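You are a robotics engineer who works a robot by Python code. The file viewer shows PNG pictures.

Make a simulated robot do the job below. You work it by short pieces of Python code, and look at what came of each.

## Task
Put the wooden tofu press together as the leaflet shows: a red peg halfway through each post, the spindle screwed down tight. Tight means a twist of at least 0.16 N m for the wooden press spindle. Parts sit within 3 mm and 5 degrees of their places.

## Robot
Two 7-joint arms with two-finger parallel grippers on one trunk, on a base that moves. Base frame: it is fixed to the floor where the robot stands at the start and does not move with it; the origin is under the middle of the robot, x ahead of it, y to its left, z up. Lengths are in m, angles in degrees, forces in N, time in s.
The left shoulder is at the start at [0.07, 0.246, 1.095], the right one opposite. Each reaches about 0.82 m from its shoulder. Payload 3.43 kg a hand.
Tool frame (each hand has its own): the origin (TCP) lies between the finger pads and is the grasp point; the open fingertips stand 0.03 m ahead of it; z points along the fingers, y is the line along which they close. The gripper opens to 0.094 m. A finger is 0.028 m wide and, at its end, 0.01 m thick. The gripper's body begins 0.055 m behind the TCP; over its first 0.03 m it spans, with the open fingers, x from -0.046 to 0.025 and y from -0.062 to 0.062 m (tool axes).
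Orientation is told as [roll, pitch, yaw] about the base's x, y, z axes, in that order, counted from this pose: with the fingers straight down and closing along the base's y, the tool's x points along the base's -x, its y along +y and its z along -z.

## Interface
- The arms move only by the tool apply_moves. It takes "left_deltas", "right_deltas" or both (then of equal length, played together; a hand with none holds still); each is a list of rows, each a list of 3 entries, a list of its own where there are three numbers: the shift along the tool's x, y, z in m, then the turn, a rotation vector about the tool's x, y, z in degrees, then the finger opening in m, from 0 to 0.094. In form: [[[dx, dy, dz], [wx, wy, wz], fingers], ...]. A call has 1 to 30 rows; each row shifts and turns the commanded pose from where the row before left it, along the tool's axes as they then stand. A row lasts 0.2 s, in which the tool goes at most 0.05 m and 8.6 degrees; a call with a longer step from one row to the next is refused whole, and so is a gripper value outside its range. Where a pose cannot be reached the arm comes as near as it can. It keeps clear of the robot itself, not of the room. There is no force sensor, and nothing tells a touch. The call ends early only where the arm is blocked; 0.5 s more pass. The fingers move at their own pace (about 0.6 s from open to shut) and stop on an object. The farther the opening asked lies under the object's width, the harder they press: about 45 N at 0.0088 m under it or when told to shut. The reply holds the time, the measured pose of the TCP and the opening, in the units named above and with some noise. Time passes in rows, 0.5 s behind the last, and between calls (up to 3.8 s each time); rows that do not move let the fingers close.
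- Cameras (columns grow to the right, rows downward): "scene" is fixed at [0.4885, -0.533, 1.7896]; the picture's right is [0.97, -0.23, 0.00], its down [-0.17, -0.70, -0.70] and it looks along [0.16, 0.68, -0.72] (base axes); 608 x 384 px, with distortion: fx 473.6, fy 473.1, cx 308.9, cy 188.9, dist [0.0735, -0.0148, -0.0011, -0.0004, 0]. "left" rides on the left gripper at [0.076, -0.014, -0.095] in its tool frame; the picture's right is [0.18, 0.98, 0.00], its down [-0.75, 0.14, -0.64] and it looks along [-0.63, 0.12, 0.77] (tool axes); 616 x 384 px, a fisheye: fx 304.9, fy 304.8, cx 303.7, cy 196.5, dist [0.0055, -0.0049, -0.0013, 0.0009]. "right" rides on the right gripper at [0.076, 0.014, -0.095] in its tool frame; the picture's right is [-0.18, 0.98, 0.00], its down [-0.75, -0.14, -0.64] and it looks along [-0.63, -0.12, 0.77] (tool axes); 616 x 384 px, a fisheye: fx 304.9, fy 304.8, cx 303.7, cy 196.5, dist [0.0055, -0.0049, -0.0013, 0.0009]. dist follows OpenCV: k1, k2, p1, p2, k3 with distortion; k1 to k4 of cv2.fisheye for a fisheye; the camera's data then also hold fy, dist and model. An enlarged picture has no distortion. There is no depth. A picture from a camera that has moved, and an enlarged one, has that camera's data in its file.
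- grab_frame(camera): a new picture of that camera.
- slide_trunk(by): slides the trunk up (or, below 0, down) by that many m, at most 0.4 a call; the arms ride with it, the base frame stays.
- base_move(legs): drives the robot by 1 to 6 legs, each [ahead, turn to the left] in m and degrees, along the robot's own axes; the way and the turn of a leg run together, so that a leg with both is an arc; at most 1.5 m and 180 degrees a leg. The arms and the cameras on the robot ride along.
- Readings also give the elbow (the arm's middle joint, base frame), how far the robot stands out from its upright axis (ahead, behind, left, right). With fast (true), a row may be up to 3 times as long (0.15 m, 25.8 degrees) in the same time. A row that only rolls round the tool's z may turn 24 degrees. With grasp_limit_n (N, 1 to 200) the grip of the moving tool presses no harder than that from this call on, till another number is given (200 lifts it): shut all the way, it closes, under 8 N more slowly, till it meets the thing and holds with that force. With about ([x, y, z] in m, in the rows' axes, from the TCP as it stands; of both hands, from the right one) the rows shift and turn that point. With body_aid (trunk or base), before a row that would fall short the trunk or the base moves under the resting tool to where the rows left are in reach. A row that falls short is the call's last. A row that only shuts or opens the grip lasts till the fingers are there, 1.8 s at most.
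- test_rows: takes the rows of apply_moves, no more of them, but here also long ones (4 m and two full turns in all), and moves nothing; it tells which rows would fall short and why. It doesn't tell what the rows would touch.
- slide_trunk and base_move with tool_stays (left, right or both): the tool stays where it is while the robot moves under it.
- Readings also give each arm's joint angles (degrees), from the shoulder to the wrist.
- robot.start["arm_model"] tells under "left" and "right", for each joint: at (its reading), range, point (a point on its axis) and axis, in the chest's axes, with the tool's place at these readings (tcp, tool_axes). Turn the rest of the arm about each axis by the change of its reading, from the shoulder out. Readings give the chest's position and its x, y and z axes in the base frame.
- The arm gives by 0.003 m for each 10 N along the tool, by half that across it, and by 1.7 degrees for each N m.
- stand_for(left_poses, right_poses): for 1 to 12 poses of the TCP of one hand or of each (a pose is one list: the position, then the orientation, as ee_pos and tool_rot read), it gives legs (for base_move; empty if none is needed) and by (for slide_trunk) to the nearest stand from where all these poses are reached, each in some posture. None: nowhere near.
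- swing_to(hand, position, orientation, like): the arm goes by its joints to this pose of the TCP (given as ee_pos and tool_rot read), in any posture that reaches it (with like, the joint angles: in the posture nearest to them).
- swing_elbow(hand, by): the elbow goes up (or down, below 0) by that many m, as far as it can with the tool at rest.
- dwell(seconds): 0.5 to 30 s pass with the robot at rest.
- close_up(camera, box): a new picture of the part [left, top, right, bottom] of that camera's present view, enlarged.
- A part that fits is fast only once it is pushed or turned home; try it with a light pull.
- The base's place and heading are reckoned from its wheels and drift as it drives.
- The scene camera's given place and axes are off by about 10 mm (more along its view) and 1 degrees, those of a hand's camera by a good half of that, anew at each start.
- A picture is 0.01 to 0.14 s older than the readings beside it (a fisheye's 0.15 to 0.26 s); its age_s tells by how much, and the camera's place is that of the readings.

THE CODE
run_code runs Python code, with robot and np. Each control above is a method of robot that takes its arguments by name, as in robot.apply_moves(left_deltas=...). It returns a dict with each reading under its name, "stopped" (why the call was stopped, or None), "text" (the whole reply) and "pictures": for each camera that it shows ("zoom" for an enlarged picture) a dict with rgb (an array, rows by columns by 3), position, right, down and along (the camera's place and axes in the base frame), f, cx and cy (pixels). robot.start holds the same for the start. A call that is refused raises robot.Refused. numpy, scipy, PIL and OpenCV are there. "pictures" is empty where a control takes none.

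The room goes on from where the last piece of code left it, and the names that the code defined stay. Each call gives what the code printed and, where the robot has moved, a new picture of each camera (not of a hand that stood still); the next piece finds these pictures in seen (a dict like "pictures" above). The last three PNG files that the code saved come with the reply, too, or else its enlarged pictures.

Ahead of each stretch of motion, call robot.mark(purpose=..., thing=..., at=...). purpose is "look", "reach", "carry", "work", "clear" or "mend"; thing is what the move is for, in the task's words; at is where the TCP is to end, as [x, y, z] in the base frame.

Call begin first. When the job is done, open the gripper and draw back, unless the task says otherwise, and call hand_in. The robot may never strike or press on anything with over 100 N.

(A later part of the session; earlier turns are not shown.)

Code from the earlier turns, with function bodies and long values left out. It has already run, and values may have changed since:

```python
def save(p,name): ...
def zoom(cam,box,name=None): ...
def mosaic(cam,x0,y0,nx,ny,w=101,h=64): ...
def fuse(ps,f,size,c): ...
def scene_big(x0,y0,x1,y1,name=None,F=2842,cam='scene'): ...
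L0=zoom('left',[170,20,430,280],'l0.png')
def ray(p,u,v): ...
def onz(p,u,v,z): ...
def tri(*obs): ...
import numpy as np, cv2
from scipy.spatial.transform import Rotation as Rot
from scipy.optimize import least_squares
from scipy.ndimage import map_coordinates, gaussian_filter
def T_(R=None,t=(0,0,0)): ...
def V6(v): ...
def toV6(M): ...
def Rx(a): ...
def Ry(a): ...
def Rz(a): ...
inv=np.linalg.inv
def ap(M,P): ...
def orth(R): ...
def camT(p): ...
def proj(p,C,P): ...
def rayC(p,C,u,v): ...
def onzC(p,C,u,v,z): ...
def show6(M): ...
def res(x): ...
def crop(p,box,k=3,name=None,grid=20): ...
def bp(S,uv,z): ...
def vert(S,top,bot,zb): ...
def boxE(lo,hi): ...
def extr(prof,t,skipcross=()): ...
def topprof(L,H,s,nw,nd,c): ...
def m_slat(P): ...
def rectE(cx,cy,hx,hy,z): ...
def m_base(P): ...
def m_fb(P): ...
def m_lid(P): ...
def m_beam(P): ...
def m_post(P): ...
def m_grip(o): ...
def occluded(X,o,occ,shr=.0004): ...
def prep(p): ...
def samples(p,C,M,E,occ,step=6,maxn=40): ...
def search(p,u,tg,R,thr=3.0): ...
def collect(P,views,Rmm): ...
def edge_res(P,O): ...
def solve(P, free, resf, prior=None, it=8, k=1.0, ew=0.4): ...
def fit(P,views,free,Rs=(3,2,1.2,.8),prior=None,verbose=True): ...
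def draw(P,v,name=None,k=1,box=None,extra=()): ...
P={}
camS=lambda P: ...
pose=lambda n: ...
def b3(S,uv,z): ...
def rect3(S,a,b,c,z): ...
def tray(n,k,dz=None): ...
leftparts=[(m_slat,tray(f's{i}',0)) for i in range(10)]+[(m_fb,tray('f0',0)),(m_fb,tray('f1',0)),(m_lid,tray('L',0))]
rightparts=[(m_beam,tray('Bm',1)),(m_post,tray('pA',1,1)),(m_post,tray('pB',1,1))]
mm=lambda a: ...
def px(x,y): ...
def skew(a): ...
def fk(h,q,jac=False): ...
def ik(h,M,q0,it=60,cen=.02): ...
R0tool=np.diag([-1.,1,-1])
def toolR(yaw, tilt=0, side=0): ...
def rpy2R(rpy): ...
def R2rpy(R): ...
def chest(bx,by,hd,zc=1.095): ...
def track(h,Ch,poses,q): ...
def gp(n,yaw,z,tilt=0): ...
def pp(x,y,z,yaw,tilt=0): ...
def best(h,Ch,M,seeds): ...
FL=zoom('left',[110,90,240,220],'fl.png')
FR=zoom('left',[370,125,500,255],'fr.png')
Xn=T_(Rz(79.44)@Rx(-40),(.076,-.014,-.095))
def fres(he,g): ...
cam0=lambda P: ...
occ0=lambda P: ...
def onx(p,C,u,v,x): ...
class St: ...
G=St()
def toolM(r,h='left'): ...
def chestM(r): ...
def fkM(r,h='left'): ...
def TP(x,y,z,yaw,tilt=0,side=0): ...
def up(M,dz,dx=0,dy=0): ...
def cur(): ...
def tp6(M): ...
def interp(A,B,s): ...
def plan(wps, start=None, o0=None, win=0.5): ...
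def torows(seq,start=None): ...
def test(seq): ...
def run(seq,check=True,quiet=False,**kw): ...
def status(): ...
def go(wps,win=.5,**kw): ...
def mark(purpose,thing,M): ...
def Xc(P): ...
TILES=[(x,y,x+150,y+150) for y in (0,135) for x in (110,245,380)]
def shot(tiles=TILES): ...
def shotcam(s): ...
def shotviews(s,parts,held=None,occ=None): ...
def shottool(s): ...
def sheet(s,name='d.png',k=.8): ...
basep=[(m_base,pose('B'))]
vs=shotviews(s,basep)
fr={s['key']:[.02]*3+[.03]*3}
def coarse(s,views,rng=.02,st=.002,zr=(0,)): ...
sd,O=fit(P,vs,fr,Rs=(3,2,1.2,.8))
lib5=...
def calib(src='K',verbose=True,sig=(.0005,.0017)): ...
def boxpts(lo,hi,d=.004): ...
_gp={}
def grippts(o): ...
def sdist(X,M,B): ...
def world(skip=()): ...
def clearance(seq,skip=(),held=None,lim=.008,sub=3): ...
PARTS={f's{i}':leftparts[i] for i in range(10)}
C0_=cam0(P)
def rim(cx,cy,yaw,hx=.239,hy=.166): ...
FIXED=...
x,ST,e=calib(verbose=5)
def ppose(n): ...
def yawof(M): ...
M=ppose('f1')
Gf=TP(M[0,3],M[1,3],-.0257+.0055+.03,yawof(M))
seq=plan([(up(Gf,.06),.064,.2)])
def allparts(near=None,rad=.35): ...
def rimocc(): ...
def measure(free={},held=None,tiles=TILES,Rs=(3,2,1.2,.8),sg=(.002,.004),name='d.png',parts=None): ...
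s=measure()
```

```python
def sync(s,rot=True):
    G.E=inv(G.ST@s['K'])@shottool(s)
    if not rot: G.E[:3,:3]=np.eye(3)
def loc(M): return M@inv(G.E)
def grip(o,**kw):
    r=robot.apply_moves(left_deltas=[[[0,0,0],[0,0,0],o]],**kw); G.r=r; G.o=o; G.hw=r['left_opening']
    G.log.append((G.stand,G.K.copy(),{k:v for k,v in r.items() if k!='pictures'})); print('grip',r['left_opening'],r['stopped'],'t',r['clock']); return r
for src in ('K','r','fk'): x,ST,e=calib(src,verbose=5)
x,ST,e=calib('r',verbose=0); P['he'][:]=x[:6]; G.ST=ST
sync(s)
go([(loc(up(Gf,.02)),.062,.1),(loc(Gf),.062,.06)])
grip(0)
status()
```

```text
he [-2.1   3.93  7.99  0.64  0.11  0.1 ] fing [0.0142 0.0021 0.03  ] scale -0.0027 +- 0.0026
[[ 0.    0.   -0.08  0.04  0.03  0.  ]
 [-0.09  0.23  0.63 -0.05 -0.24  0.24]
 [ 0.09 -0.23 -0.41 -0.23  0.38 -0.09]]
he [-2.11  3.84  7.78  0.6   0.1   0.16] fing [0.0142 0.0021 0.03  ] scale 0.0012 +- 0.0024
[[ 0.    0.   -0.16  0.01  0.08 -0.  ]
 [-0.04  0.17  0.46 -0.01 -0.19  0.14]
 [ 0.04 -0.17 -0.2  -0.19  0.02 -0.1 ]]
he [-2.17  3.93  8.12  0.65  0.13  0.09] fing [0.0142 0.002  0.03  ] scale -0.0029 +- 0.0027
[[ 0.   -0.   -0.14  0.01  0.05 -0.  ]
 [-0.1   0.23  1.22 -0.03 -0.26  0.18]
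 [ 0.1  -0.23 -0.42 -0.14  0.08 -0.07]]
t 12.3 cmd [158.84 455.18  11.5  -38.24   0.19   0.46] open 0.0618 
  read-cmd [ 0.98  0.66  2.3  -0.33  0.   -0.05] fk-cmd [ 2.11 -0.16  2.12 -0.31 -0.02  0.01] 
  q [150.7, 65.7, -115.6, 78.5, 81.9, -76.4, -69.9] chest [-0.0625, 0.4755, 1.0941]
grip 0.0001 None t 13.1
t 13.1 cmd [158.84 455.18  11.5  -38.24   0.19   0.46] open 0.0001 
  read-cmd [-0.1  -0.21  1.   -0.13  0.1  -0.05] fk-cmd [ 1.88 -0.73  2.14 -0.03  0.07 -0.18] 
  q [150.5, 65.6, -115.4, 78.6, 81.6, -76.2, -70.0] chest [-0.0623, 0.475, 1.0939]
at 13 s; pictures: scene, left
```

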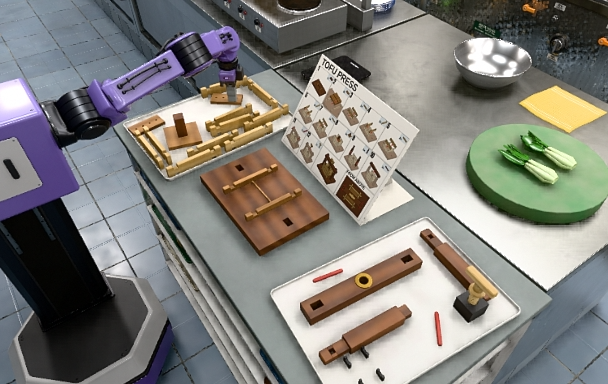

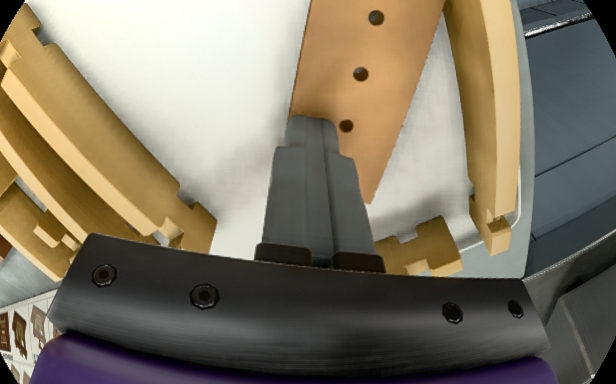

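```python
s=shot([(x,y,x+150,y+150) for y in (0,125) for x in (90,225,360)]+[(470,120,600,260)])
C=shotcam(s)(P); p=s['full']
n_=np.array([-np.sin(P['f1'][5]),np.cos(P['f1'][5])]); f1old=P['f1'].copy()
P['f1'][:2]+=n_*.021
vs=shotviews(s,[v for k,v in PARTS.items() if k[0]=='s'],None,rimocc()+[(ppose('f1'),m_fb(P)[1]*1.1)])
fit(P,vs,{s['key']:[.002]*3+[.004]*3},Rs=(3,2,1.2,.8))
vs=shotviews(s,allparts(),None,rimocc())
fit(P,vs,{'f1':[.01,.01,0,0,0,.1]},Rs=(6,4,2))
sd,O=fit(P,vs,{s['key']:[.002]*3+[.004]*3,'f1':[.01,.01,0,0,0,.1]},Rs=(2,1.2,.8))
print(tp6(shottool(s)),tp6(cur()),mm(P['f1']-f1old),mm(sd[s['key']])); sheet(s,k=.7)
FC=zoom('left',[265,95,375,205],'fc.png')
for y in (-.0115,0,.0115): print(proj(FC,Xc(P),[.014,y,.03]),proj(FC,Xc(P),[.014,y,.002]))
```

```text
n 357 med 0.6 inl 0.8
n 518 med 1.26 inl 0.58
n 447 med 0.63 inl 0.79
[160.3  455.47  12.83 -38.14   0.04   0.28] [158.84 455.18  11.5  -38.24   0.19   0.46] [ 4.7 15.1  0.   0.   0.   6.2] [0.3 0.3 0.1 2.  1.7 0.8]
[124.8736 116.7969] [107.8709 295.1102]
[267.3152 141.5329] [279.1843 322.5708]
[406.7926 165.7542] [446.2245 349.3463]
at 13 s; pictures: d.png, fc.png
```

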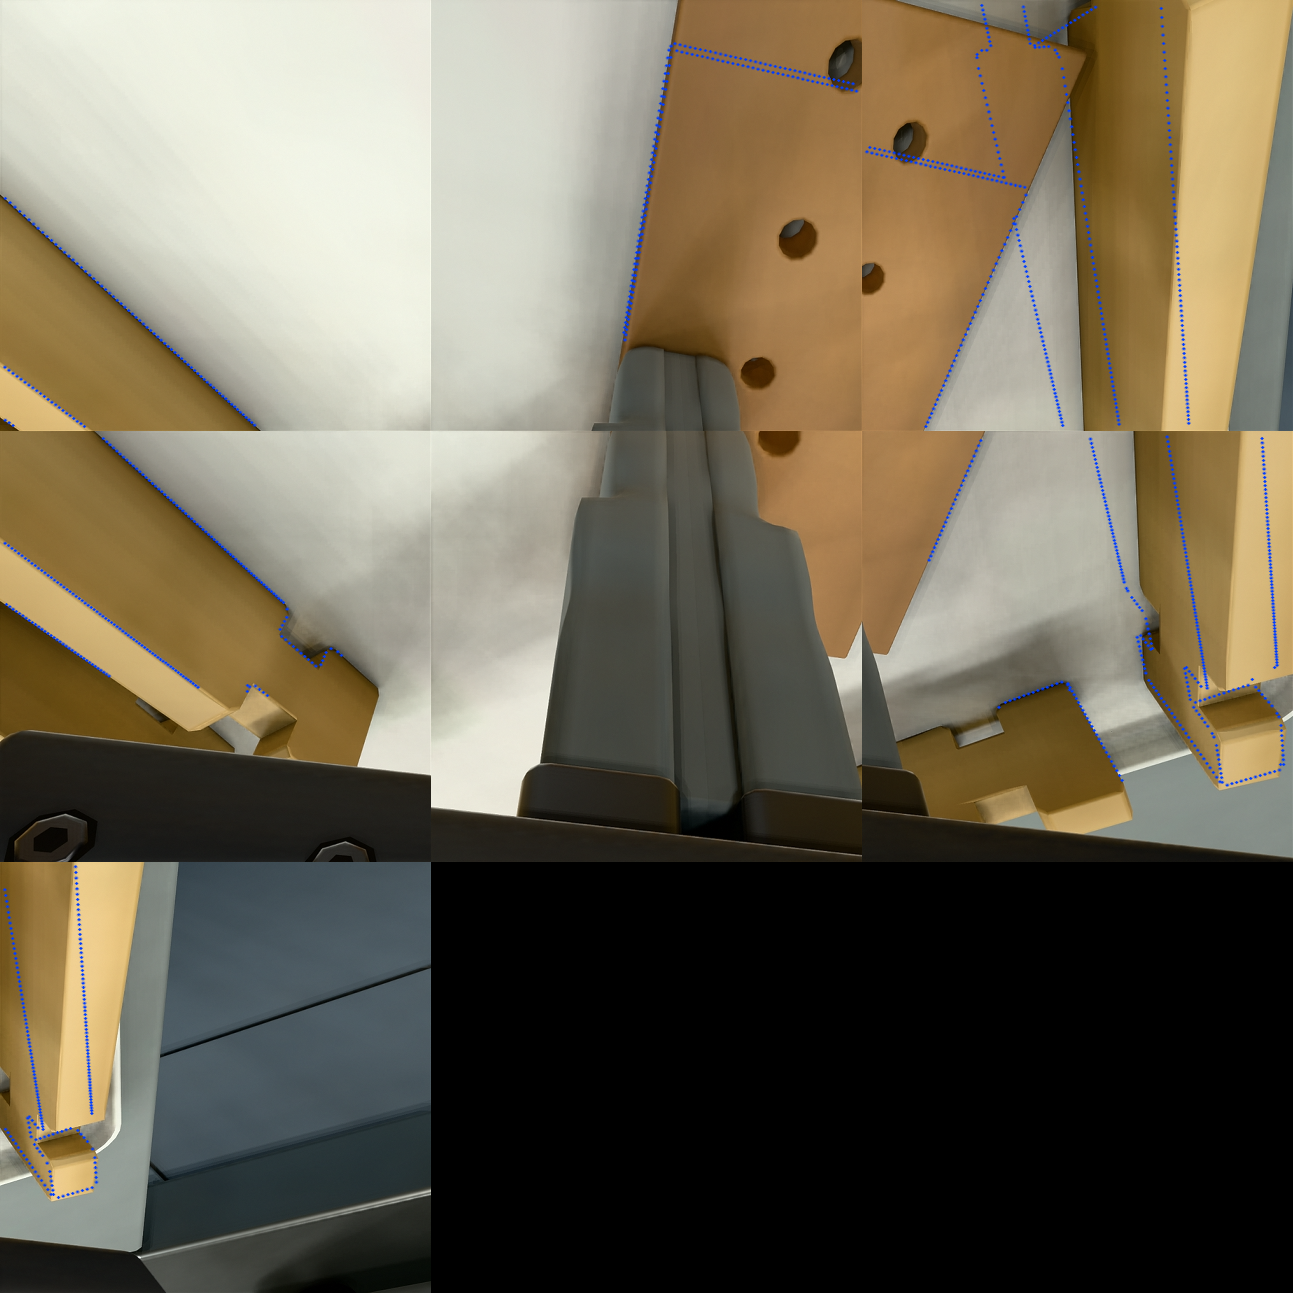

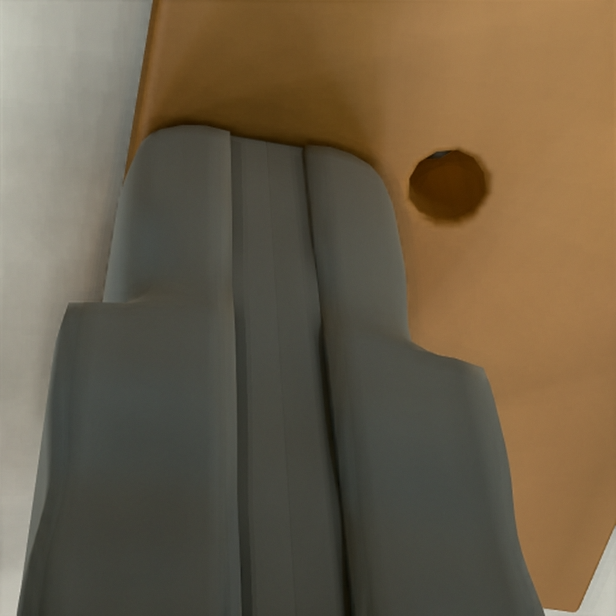

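```python
a=crop(FL,(340,90,480,190),5,grid=20);b=crop(FR,(160,80,300,180),5);c=crop(FC,(200,100,340,200),5)
d=crop(FL,(170,180,310,280),5);e_=crop(FR,(320,210,460,310),5);f_=np.hstack([crop(FC,(40,260,110,360),5),crop(FC,(440,320,510,420),5)])
save(np.vstack([np.hstack([a,b,c]),np.hstack([d,e_,f_])]),'c.png')
```

```text
at 13 s; pictures: none, as the robot has not moved
```

View /workdir/runs/start0/c.png

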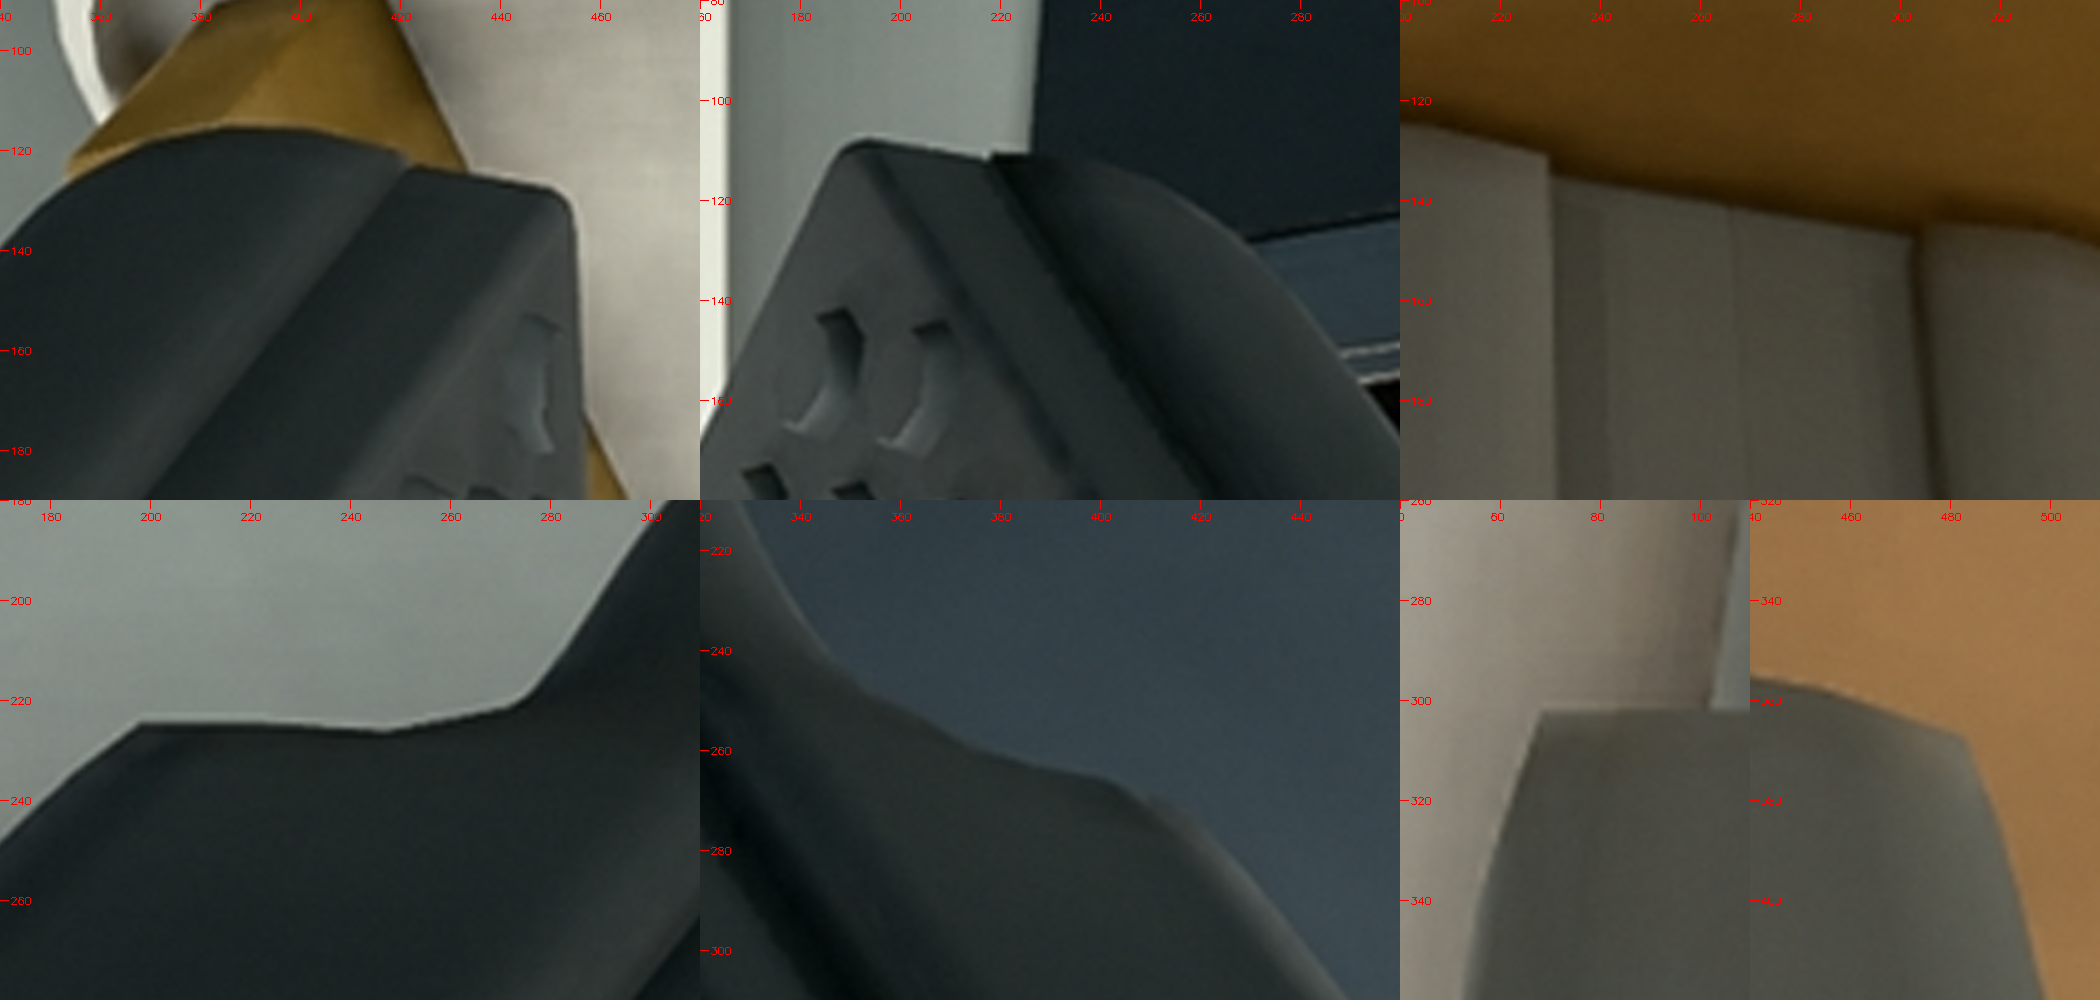

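```python
fo2=[(FL,(420.5,120.5),0,-1,.094),(FR,(218,110.5),0,1,.094),(FC,(229.5,131),0,-1,.0001),(FC,(304,143.8),0,1,.0001),(FL,(198,224.8),1,-1,.094),(FC,(68.5,302.3),1,-1,.0001),(FC,(483,367.5),1,1,.0001)]
def f2(he,g): 
    g=g.reshape(2,3); return np.ravel([proj(p,Xn@V6(he),[g[i,0],sg*(g[i,1]+o/2),g[i,2]])-uv for p,uv,i,sg,o in fo2])
s_=least_squares(lambda x:np.r_[f2(P['he']+np.r_[0,0,0,x[6:9]]*1+np.r_[x[9],0,0,0,0,0],x[:6]),x[6:9]/.003],[.014,.003,.03,.014,.017,.002,0,0,0,0])
print(mm(s_.x),s_.fun.round(1))
for uv in [(267,141),(230,135),(303,147.5)]: print(mm(onx(FC,Xc(P),*uv,s_.x[0])))
```

```text
[17.5  2.8 23.  17.3 13.  -5.1 -0.3  0.6  1.9  0.9] [ 0.4 -0.4  0.6 -0.3 -0.5  0.2 -0.6  0.2  0.2 -0.3  0.1  0.1  0.1  0.2 -0.1  0.2  0.6]
[17.5 -1.  22.1]
[17.5 -3.8 22.1]
[17.5  1.8 22.1]
at 13 s; pictures: none, as the robot has not moved
```

```python
d_=np.array([np.cos(P['f1'][5]),np.sin(P['f1'][5])]); P['f1'][:2]-=d_*.019
s8old=P['s8'].copy(); P['s8'][5]-=.075; P['s8'][1]+=.006
SA=scene_big(180,55,290,125)
vA=dict(p=SA,cam=camS,parts=[PARTS[n] for n in ('s8','f1','s7','s6','s9','s5')],occ=lambda P:[(shottool(s),m_grip(0))])
fr={'f1':[.01,.01,0,0,0,.1],'s8':[.01,.01,0,0,0,.1]}
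fit(P,vs+[vA],fr,Rs=(5,3,2))
fr[s['key']]=[.002]*3+[.004]*3
sd,O=fit(P,vs+[vA],fr,Rs=(2,1.2,.8))
print(tp6(shottool(s)),tp6(cur()),mm(P['f1']-f1old),mm(P['s8']-s8old),mm(sd[s['key']])); sheet(s,k=.7)
Mt=shottool(s)
im=draw(P,vA,None,3,(180,60,520,330))
for z,col in ((.023,(255,0,0)),(.03,(0,255,0))):
    for x_ in (.0175,-.0095):
        for y_ in (-.0102,0):
            u=(proj(SA,camS(P),ap(Mt,[x_,y_,z]))-[180,60])*3; cv2.circle(im,(int(u[0]),int(u[1])),3,col,-1)
save(im,'d2.png')
```

```text
n 1322 med 0.5 inl 0.94
n 1320 med 0.39 inl 0.95
[160.01 455.83  12.99 -38.28   0.24   0.15] [158.84 455.18  11.5  -38.24   0.19   0.46] [-11.4  27.8   0.    0.    0.    2.4] [   2.3    9.4    0.     0.     0.  -119.5] [0.3 0.3 0.1 1.7 1.4 0.7]
at 13 s; pictures: d.png, d2.png
```

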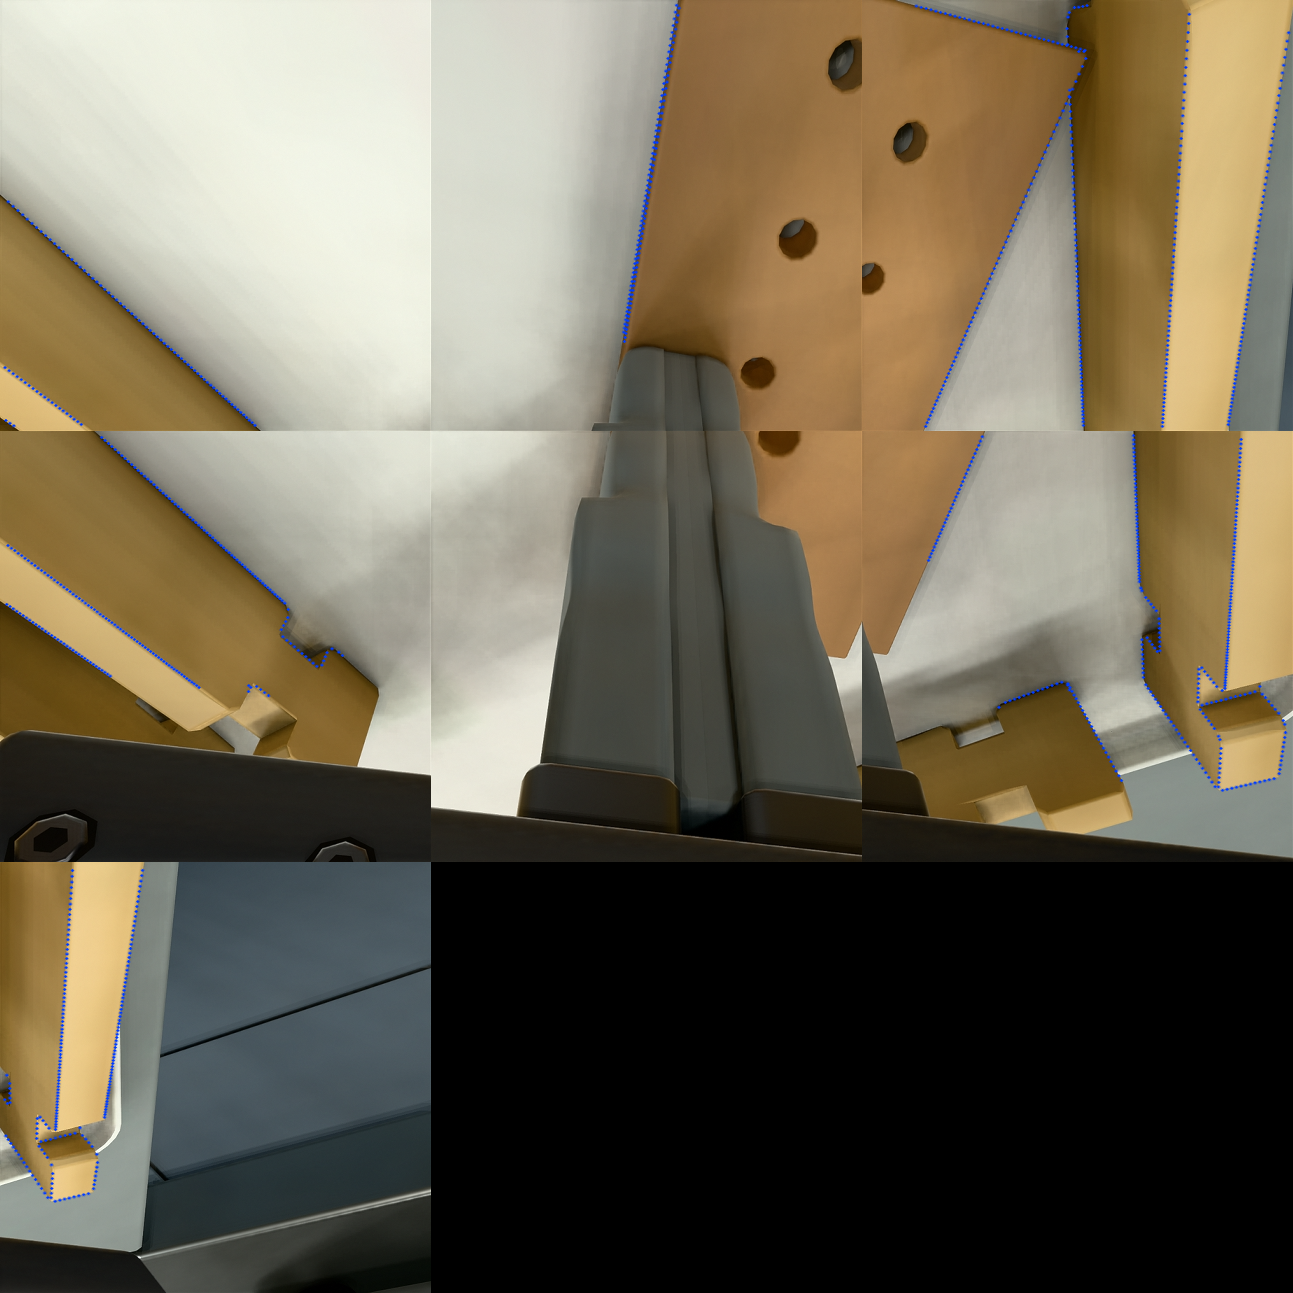

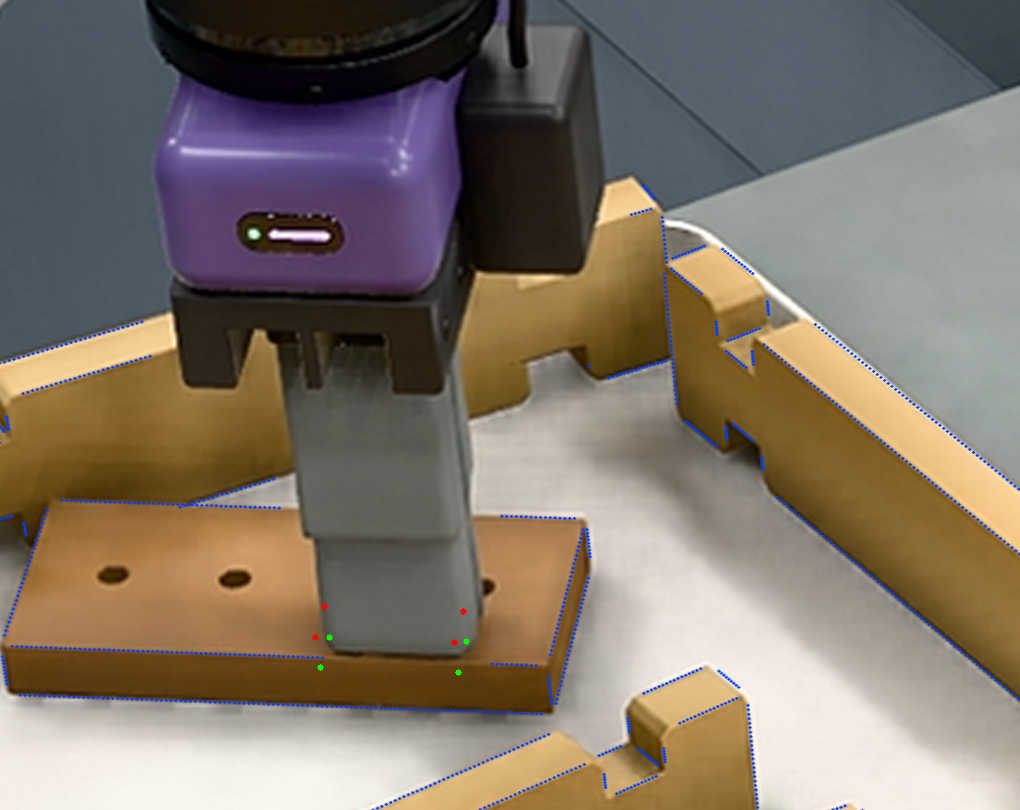

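```python
fo2=[(p,uv,i,sg,(-.0035 if o<.001 else o)) for p,uv,i,sg,o in fo2]
lib5=lib5.replace("fres(x[:6],x[6:9])/3","fres(x[:6],x[6:9])/6,f2(x[:6],np.r_[.014,x[-4],.03,x[-3:]])/np.r_[[3]*8,[3]*6]").replace("[.0007,.001,.0006]","[.001,.002,.001]").replace("    def STk(x,k)","    x0+=[.0045,.014,.015,0]\n    def STk(x,k)").replace("[.001,.001,.001,.1]*len(st))","[.001,.001,.001,.1]*len(st)+[.001]*4)").replace("x[:6]/([.006]*3+[.01]*3)","x[:6]/([.006,.006,.012]+[.01]*3)")
exec(lib5)
for src in ('fk','r'): x,ST,e=calib(src,verbose=5); print(mm(x[-4:]))
P['he'][:]=x[:6]; G.ST=ST
print(tp6(shottool(s)),tp6(cur()))
M=ppose('f1'); Gf=TP(*ap(M,[.006,0,.0035+.03]),yawof(M))
sync(s,rot=False); print(show6(G.E))
seq=plan([(up(cur(),.012),0,.05),(loc(up(Gf,.02)),.062,.035),(loc(Gf),.062,.04)])
clearance(seq); print([o for _,o in seq])
```

```text
he [-1.86  3.46 10.69  0.64  0.07  0.09] fing [0.0139 0.0011 0.03  ] scale -0.0015 +- 0.002
[[ 0.    0.   -0.24  0.07  0.05  0.  ]
 [-0.23  0.11  1.   -0.01 -0.31  0.08]
 [-0.05 -0.8  -0.96 -0.09  0.07 -0.17]
 [ 0.31  0.41  0.24 -0.2   0.02  0.11]]
[ 4.7 13.8 15.3  0.6]
he [-1.78  3.35 10.63  0.59  0.02  0.18] fing [0.0139 0.0011 0.03  ] scale 0.002 +- 0.002
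[[-0.    0.   -0.21  0.07  0.07 -0.  ]
 [-0.07  0.05  0.35  0.   -0.24  0.14]
 [-0.5  -0.96 -0.48 -0.15 -0.   -0.1 ]
 [ 0.82  0.66  0.29 -0.09  0.04  0.01]]
[ 4.7 13.9 15.3  0.5]
[158.62 456.36  15.48 -38.21   0.23   0.2 ] [158.1  456.87  14.39 -38.17   0.19   0.46]
[-0.73 -0.07 -1.09  0.    0.    0.  ]
rows 10 clear {('grip', 'f1'): (-0.9, 0), ('grip', 's8'): (5.6, 8), ('grip', 'table'): (1.5, 9)}
[0, 0, 0.062, 0.062, 0.062, 0.062, 0.062, 0.062, 0.062, 0.062]
at 13 s; pictures: none, as the robot has not moved
```

```python
mark('mend','floor board',Gf)
run(seq)
s=measure(free={'f1':[.003,.003,0,0,0,.03]})
print(mm(inv(shottool(s))@ppose('f1'))[:3,3], mm(P['f1']))
```

```text
t 15.5 cmd [152.6  480.12   6.7  -38.29  -0.     0.  ] open 0.0619 
  read-cmd [-0.38  0.   -0.11  0.17 -0.26  0.07] fk-cmd [ 1.07 -0.8  -0.59  0.13 -0.23  0.06] 
  q [147.8, 69.9, -117.0, 77.3, 87.7, -78.9, -72.7] chest [-0.0618, 0.4758, 1.0942]
n 550 med 0.19 inl 0.9
seen [152.34 479.25   5.08 -38.1   -0.23   0.01] seen-cmd [-0.26 -0.87 -1.62  0.19 -0.23  0.01] sd [0.2 0.3 0.1 2.3 1.5 1.5]
[ 6.   1.2 30.8] [ 148.3  484.   -24.5    0.     0.  5615.8]
at 16 s; pictures: scene, left, d.png
```

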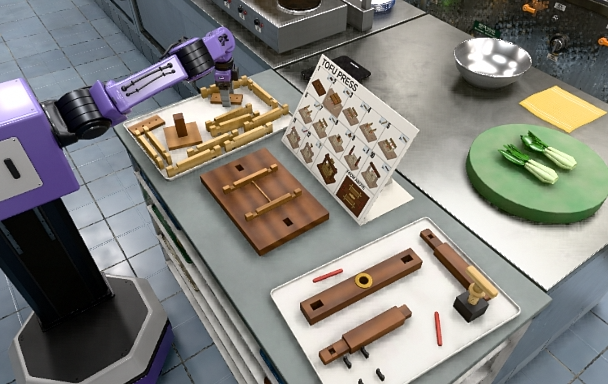

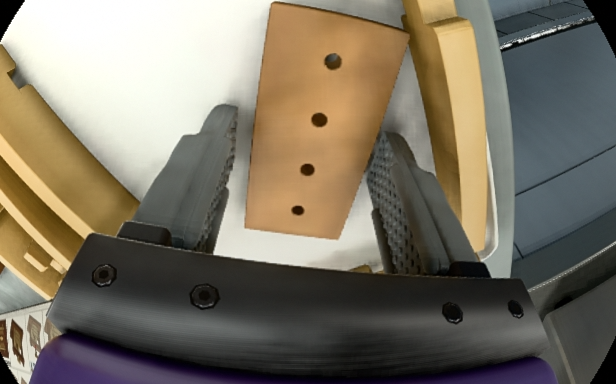

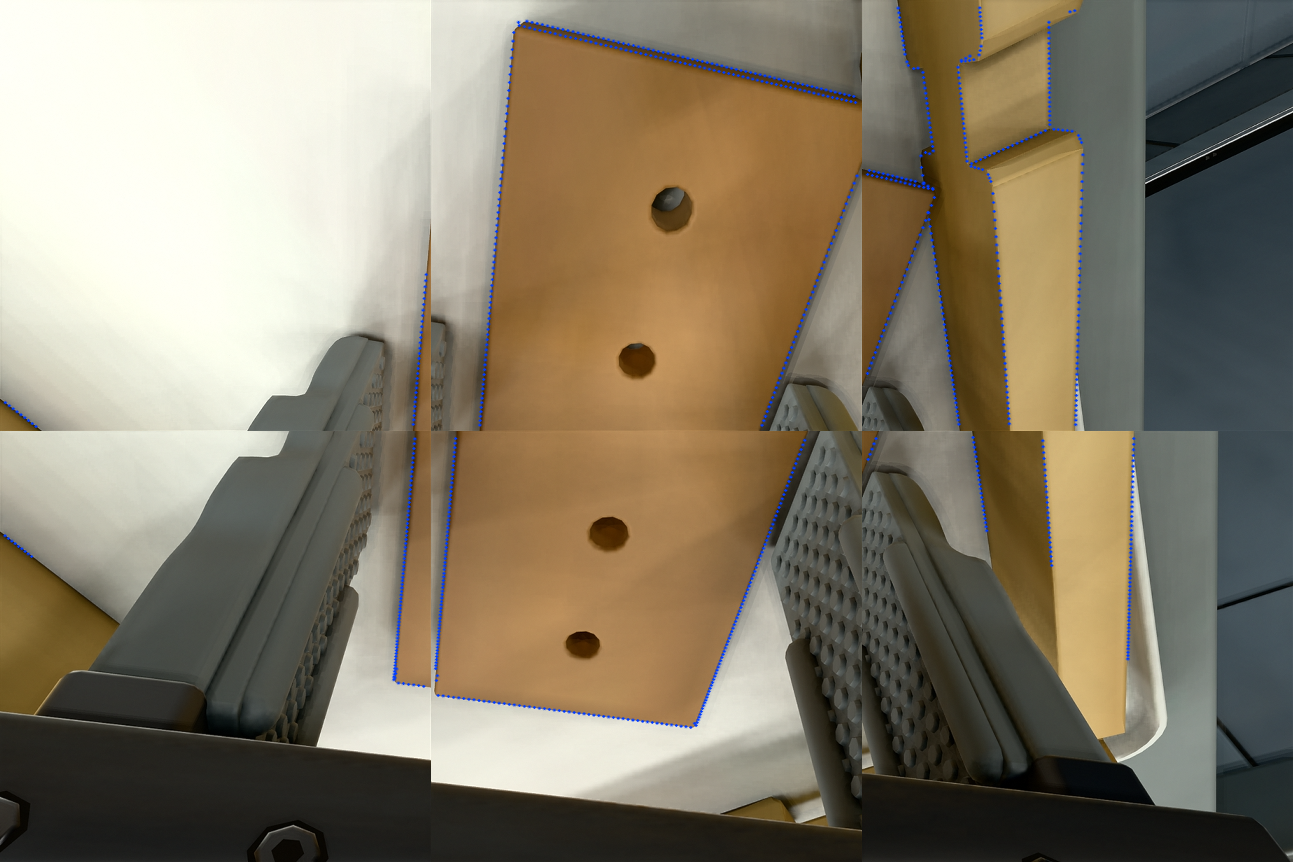

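```python
run([(up(cur(),.002),.057)],quiet=True)
grip(0)
assert .045<G.hw<.052
HELD=lambda n,m,extra=np.eye(4):(m,'h',extra)
Hm=inv(up(shottool(s),.002))@ppose('f1'); Hm[1,3]=0
FLIP=T_(R0tool); P['h']=toV6(Hm@inv(FLIP)); print(mm(P['h']))
del PARTS['f1']
tgt=T_(Rz(-90),(.0285,0,0)); Tt=tgt@inv(V6(P['h'])@FLIP); Tt=TP(*Tt[:3,3],-90)
A=cur()
seq=plan([(up(A,.07),0,.12),(interp(up(A,.07),up(Tt,.05),.9),0,.22),(up(Tt,.026),0,.12)])
clearance(seq,held=(m_fb(P)[1],Hm))
mark('carry','floor board',Tt)
run(seq)
hfree={'h':[.003,.001,.002,.01,.03,.01]}
s=measure(free=hfree,held=(m_fb,'h',FLIP),sg=(.003,.006))
print('h',show6(V6(P['h'])),'part in T',show6(shottool(s)@V6(P['h'])@FLIP))
```

```text
grip 0.0484 None t 17.2
[ 6.   0.  32.8  0.2 -4.1  2.5]
rows 19 clear {('grip', 'table'): (5.1, 0), ('held', 's8'): (0.9, 2), ('held', 'table'): (2.2, 0)}
t 21.4 cmd [ 28.51  -6.1   58.79 -90.    -0.     0.  ] open 0.0484 
  read-cmd [ 3.44 -2.75 -1.9  -0.1  -0.3   0.08] fk-cmd [ 3.22 -2.09 -1.53 -0.09 -0.3   0.21] 
  q [122.4, 4.2, -67.1, 101.3, 79.8, -73.2, -70.6] chest [-0.0619, 0.4756, 1.0937]
n 574 med 0.35 inl 0.79
seen [ 27.78  -7.4   61.45 -89.71  -0.72   1.4 ] seen-cmd [-0.73 -1.3   2.66  0.29 -0.72  1.4 ] sd [0.3 0.4 0.2 2.9 1.7 1. ]
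h [ 5.49 -0.2  32.16 -0.04 -0.27  0.14] part in T [ 28.34  -1.5   29.37   1.44   0.46 -89.86]
at 21 s; pictures: scene, left, d.png
```

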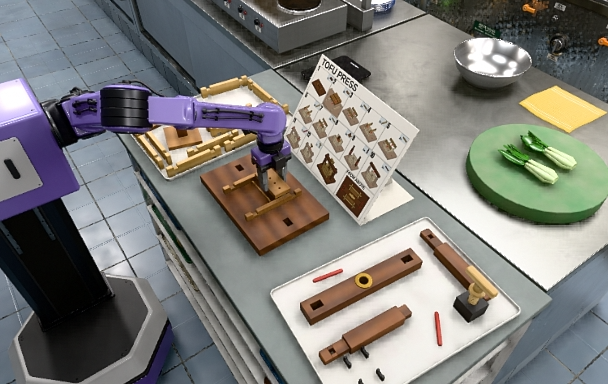

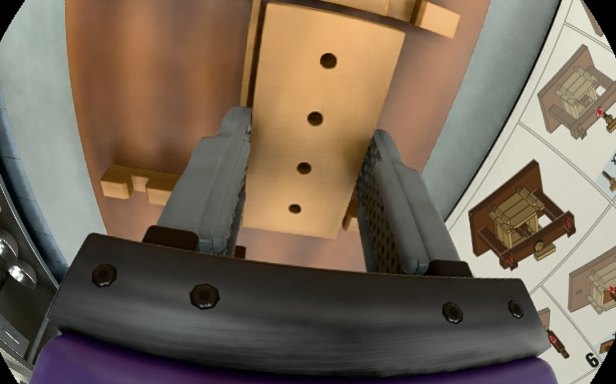

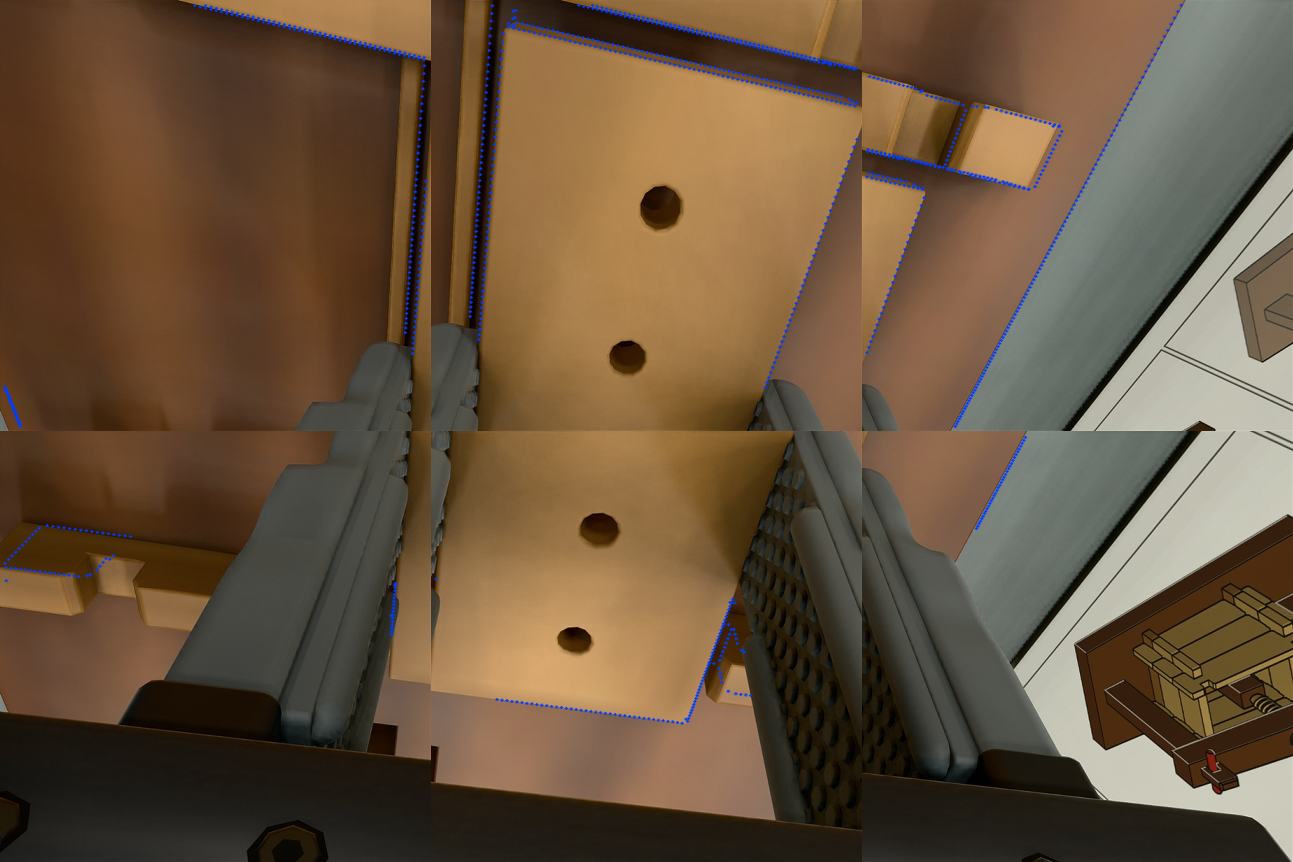

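```python
def err(A,B): return np.r_[G.ST[:3,:3]@(B[:3,3]-A[:3,3])*1000,np.degrees(G.ST[:3,:3]@Rot.from_matrix(B[:3,:3]@A[:3,:3].T).as_rotvec())].round(2)
prevK=G.shots[1]['K']; prevr=G.shots[1]['r']
for st,K,r in G.log:
    D=inv(prevK)@K
    print(mm(D[:3,3]),'| vsK',err(K,toolM(r)),'| rebased',err(toolM(prevr)@D,toolM(r)),'| fk',err(fkM(prevr)@D,fkM(r))[:3],'| r-fk',err(fkM(r),toolM(r))[:3]); prevK=K;prevr=r
s['C0']=G.ST@toolM(s['r'])@Xc(P); P[s['key']][:]=0
fr={s['key']:[.002]*3+[.003]*3}; fr.update(hfree)
sd,O=fit(P,s['views'],fr); M=shottool(s); print(tp6(M),tp6(G.ST@toolM(s['r']))); sheet(s,k=.7)
print('h',show6(V6(P['h'])),'part in T',show6(shottool(s)@V6(P['h'])@FLIP))
```

```text
[345.   34.7 237.1] | vsK [ 1.06  1.07 -1.31 -0.05  0.42 -0.09] | rebased [ 1.06  1.07 -1.31 -0.05  0.42 -0.09] | fk [0.37 0.01 0.84] | r-fk [-1.02  0.91 -1.38]
[ 2.  -1.3 57.7] | vsK [ 0.98  0.66  2.3  -0.33  0.   -0.05] | rebased [ 0.34 -0.36  3.59 -0.29 -0.42  0.04] | fk [ 0.32 -0.2   2.03] | r-fk [-1.13  0.82  0.19]
[-0. -0.  0.] | vsK [-0.1  -0.21  1.   -0.13  0.1  -0.05] | rebased [-1.08 -0.87 -1.3   0.2   0.1   0.  ] | fk [-0.23 -0.57  0.03] | r-fk [-1.99  0.51 -1.14]
[18.7 14.8  7.7] | vsK [-0.38  0.   -0.11  0.17 -0.26  0.07] | rebased [-0.28  0.23 -1.07  0.31 -0.36  0.12] | fk [-0.87 -0.09 -2.73] | r-fk [-1.45  0.8   0.48]
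[ 0. -0. -2.] | vsK [ 0.05  1.13 -1.71 -0.36  0.03  0.07] | rebased [ 0.43  1.13 -1.6  -0.53  0.29 -0.  ] | fk [-0.98  1.47 -0.61] | r-fk [-0.04  0.45 -0.51]
[0. 0. 0.] | vsK [ 0.29  0.93 -1.71 -0.36  0.03  0.07] | rebased [ 0.25 -0.2   0.   -0.   -0.    0.  ] | fk [ 0.33 -0.34  0.31] | r-fk [-0.13  0.59 -0.82]
[-203.9 -458.5  -50.1] | vsK [ 3.44 -2.75 -1.9  -0.1  -0.3   0.08] | rebased [ 2.55 -3.86 -3.3   0.26 -0.33  0.01] | fk [ 1.92 -2.44 -2.97] | r-fk [ 0.22 -0.66 -0.37]
n 642 med 0.25 inl 0.95
[ 32.82  -7.03  58.04 -89.62  -0.04   0.21] [ 31.95  -8.85  56.89 -89.92   0.1    0.3 ]
h [ 5.49 -0.2  32.15 -0.06 -0.26  0.14] part in T [ 32.7   -1.52  25.89   0.28  -0.22 -89.77]
at 21 s; pictures: d.png
```

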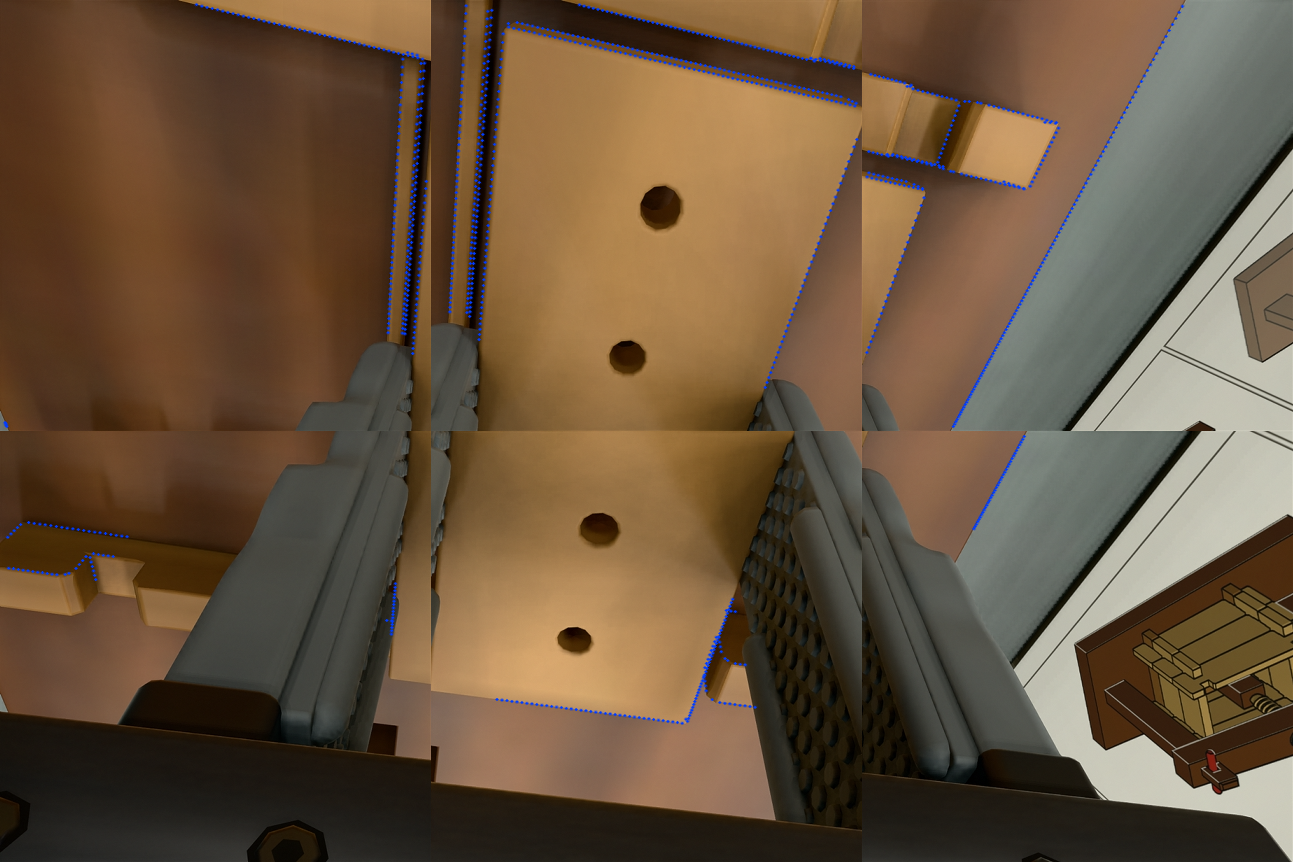

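```python
for r in [G.shots[1]['r']]+[l[2] for l in G.log]:
    print(r['clock'],show6(chestM(r)),r['robot x, y, heading'],r['trunk travel left (down, up)'],r['right_ee_pos'],r['right_tool_rot'],r['left_tool_rot'])
print(G.r['text'])
for src in ('K','fk','r'): x,ST,e=calib(src,verbose=7)
```

```text
7.6 [ -60.8   475.7  1095.4    -0.03   -0.    -69.2 ] [-0.0644, 0.4767, -69.2] [-0.675, 0.165] [-0.2138, -0.1459, 1.1364] [-0.1, 0.1, -69.2] [0.0, 0.1, -69.2]
10.7 [ -60.9   475.6  1095.     -0.01    0.    -69.2 ] [-0.0644, 0.4767, -69.2] [-0.675, 0.165] [-0.2141, -0.1461, 1.1363] [-0.1, 0.1, -69.2] [-0.3, 0.3, -17.9]
12.3 [ -62.5   475.5  1094.1     0.07   -0.    -69.19] [-0.0644, 0.4767, -69.2] [-0.675, 0.165] [-0.215, -0.1478, 1.1347] [0.0, 0.1, -69.2] [0.2, -0.4, -17.5]
13.1 [ -62.3   475.   1093.9     0.07    0.03  -69.21] [-0.0644, 0.4767, -69.2] [-0.675, 0.165] [-0.2149, -0.1483, 1.1344] [0.0, 0.1, -69.2] [0.3, -0.2, -17.5]
15.5 [ -61.8   475.8  1094.2    -0.01    0.    -69.2 ] [-0.0644, 0.4767, -69.2] [-0.675, 0.165] [-0.2137, -0.1481, 1.1361] [-0.1, 0.1, -69.2] [0.3, -0.1, -17.5]
16.2 [ -61.8   475.8  1094.2    -0.01    0.    -69.2 ] [-0.0644, 0.4767, -69.2] [-0.675, 0.165] [-0.2137, -0.1481, 1.1361] [-0.1, 0.1, -69.2] [-0.3, -0.2, -17.5]
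17.2 [ -61.9   475.8  1094.2    -0.01    0.    -69.2 ] [-0.0644, 0.4767, -69.2] [-0.675, 0.165] [-0.2137, -0.1481, 1.136] [-0.1, 0.1, -69.2] [-0.3, -0.2, -17.5]
21.4 [ -61.9   475.6  1093.7    -0.      0.01  -69.2 ] [-0.0644, 0.4767, -69.2] [-0.675, 0.165] [-0.2137, -0.1483, 1.136] [-0.1, 0.1, -69.2] [0.3, -0.1, -69.2]
clock: 21.4
left_ee_pos: [0.6192, 0.3716, 0.9061]
left_tool_rot: [0.3, -0.1, -69.2]
left_opening: 0.0484
left_joint angles: [122.4, 4.2, -67.1, 101.3, 79.8, -73.2, -70.6]
left_elbow: [0.3245, 0.2847, 1.2384]
right_ee_pos: [-0.2137, -0.1483, 1.136]
right_tool_rot: [-0.1, 0.1, -69.2]
right_opening: 0.0938
right_joint angles: [153.3, -7.5, -29.1, 76.9, 49.4, -99.4, 4.2]
right_elbow: [-0.1946, 0.1838, 1.3374]
left joints allow a turn about the tool's z of: [100.0, -240.0]
trunk travel left (down, up): [-0.675, 0.165]
robot x, y, heading: [-0.0644, 0.4767, -69.2]
stands out: [0.574, 0.272, 0.651, 0.425]
chest position: [-0.0619, 0.4756, 1.0937]
chest axes: [[0.3551, -0.9348, -0.0002], [0.9348, 0.3551, -0.0001], [0.0001, -0.0002, 1.0]]
he [-1.59  3.56 10.57  0.68 -0.1   0.32] fing [0.0139 0.0012 0.03  ] scale 0.0011 +- 0.0013
[[ 0.    0.   -0.06  0.05 -0.01 -0.  ]
 [-2.45  0.19  0.67 -0.08 -0.26  0.  ]
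 [ 0.1  -0.18 -1.26 -0.23  0.34 -0.32]
 [ 0.26  0.17  1.87 -0.27  0.06 -0.18]
 [-0.4  -0.14 -0.85  0.11  0.11  0.05]
 [ 1.4  -0.03  0.07 -0.04 -0.23  0.24]]
he [-1.62  3.58 10.58  0.68 -0.06  0.2 ] fing [0.0139 0.0012 0.03  ] scale 0.0012 +- 0.002
[[ 0.    0.   -0.09  0.09  0.01  0.  ]
 [-1.95 -0.69  1.34 -0.05 -0.35  0.  ]
 [-0.26 -0.88 -1.27 -0.08  0.02 -0.25]
 [ 0.09  0.34 -0.22 -0.2  -0.03  0.03]
 [ 0.19  0.1  -0.21  0.02  0.3   0.02]
 [ 1.03  1.16  1.66  0.05  0.02  0.06]]
he [-1.76  3.47 10.61  0.64  0.02  0.12] fing [0.0139 0.0012 0.03  ] scale 0.0036 +- 0.0018
[[ 0.    0.   -0.08  0.09  0.02  0.  ]
 [-0.47 -0.57  0.62 -0.03 -0.28  0.06]
 [-0.68 -1.11 -0.59 -0.14 -0.06 -0.18]
 [ 0.63  0.51  0.08 -0.08 -0.02 -0.07]
 [ 0.11  0.01 -1.55 -0.01  0.39  0.04]
 [ 0.28  1.2   1.3   0.1   0.04  0.22]]
at 21 s; pictures: none, as the robot has not moved
```

```python
import os
print(G.r['pictures'].keys()); fs=sorted(os.listdir('.')); print([f for f in fs if 'zoom' not in f])
p=G.shots[-1]['full']
# top edge of the gripper body in the left picture, in tool axes
for t_ in G.shots[-1]['ps'][3:]:
    g=t_['rgb'].astype(float).mean(2)
print([mm(onx(G.shots[-1]['ps'][4],Xc(P),u,v,.025)) for u,v in [(2,502),(614,558)]])
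```

```text
dict_keys([])
['.link', '.mark', '.new', '.shown', 'big.png', 'c.png', 'd.png', 'd0.png', 'd2.png', 'd3.png', 'fc.png', 'fl.png', 'floor.png', 'fr.png', 'g.png', 'l0.png', 'l0b.png', 'la.png', 'lb.png', 'leaf.png', 'lib.py', 'lib2.py', 'lib3.py', 'lib4.py', 'lib5.py', 'lw.png', 'now.json', 'pics', 'printed.txt', 'r0.png', 'r1.png', 'r2.png', 'r3.png', 'r4.png', 'ra.png', 'rb.png', 's1.png', 's2.png', 's3.png']
[array([ 25. , -16.5, -56.8]), array([ 25. ,  11.1, -56.1])]
at 21 s; pictures: none, as the robot has not moved
```

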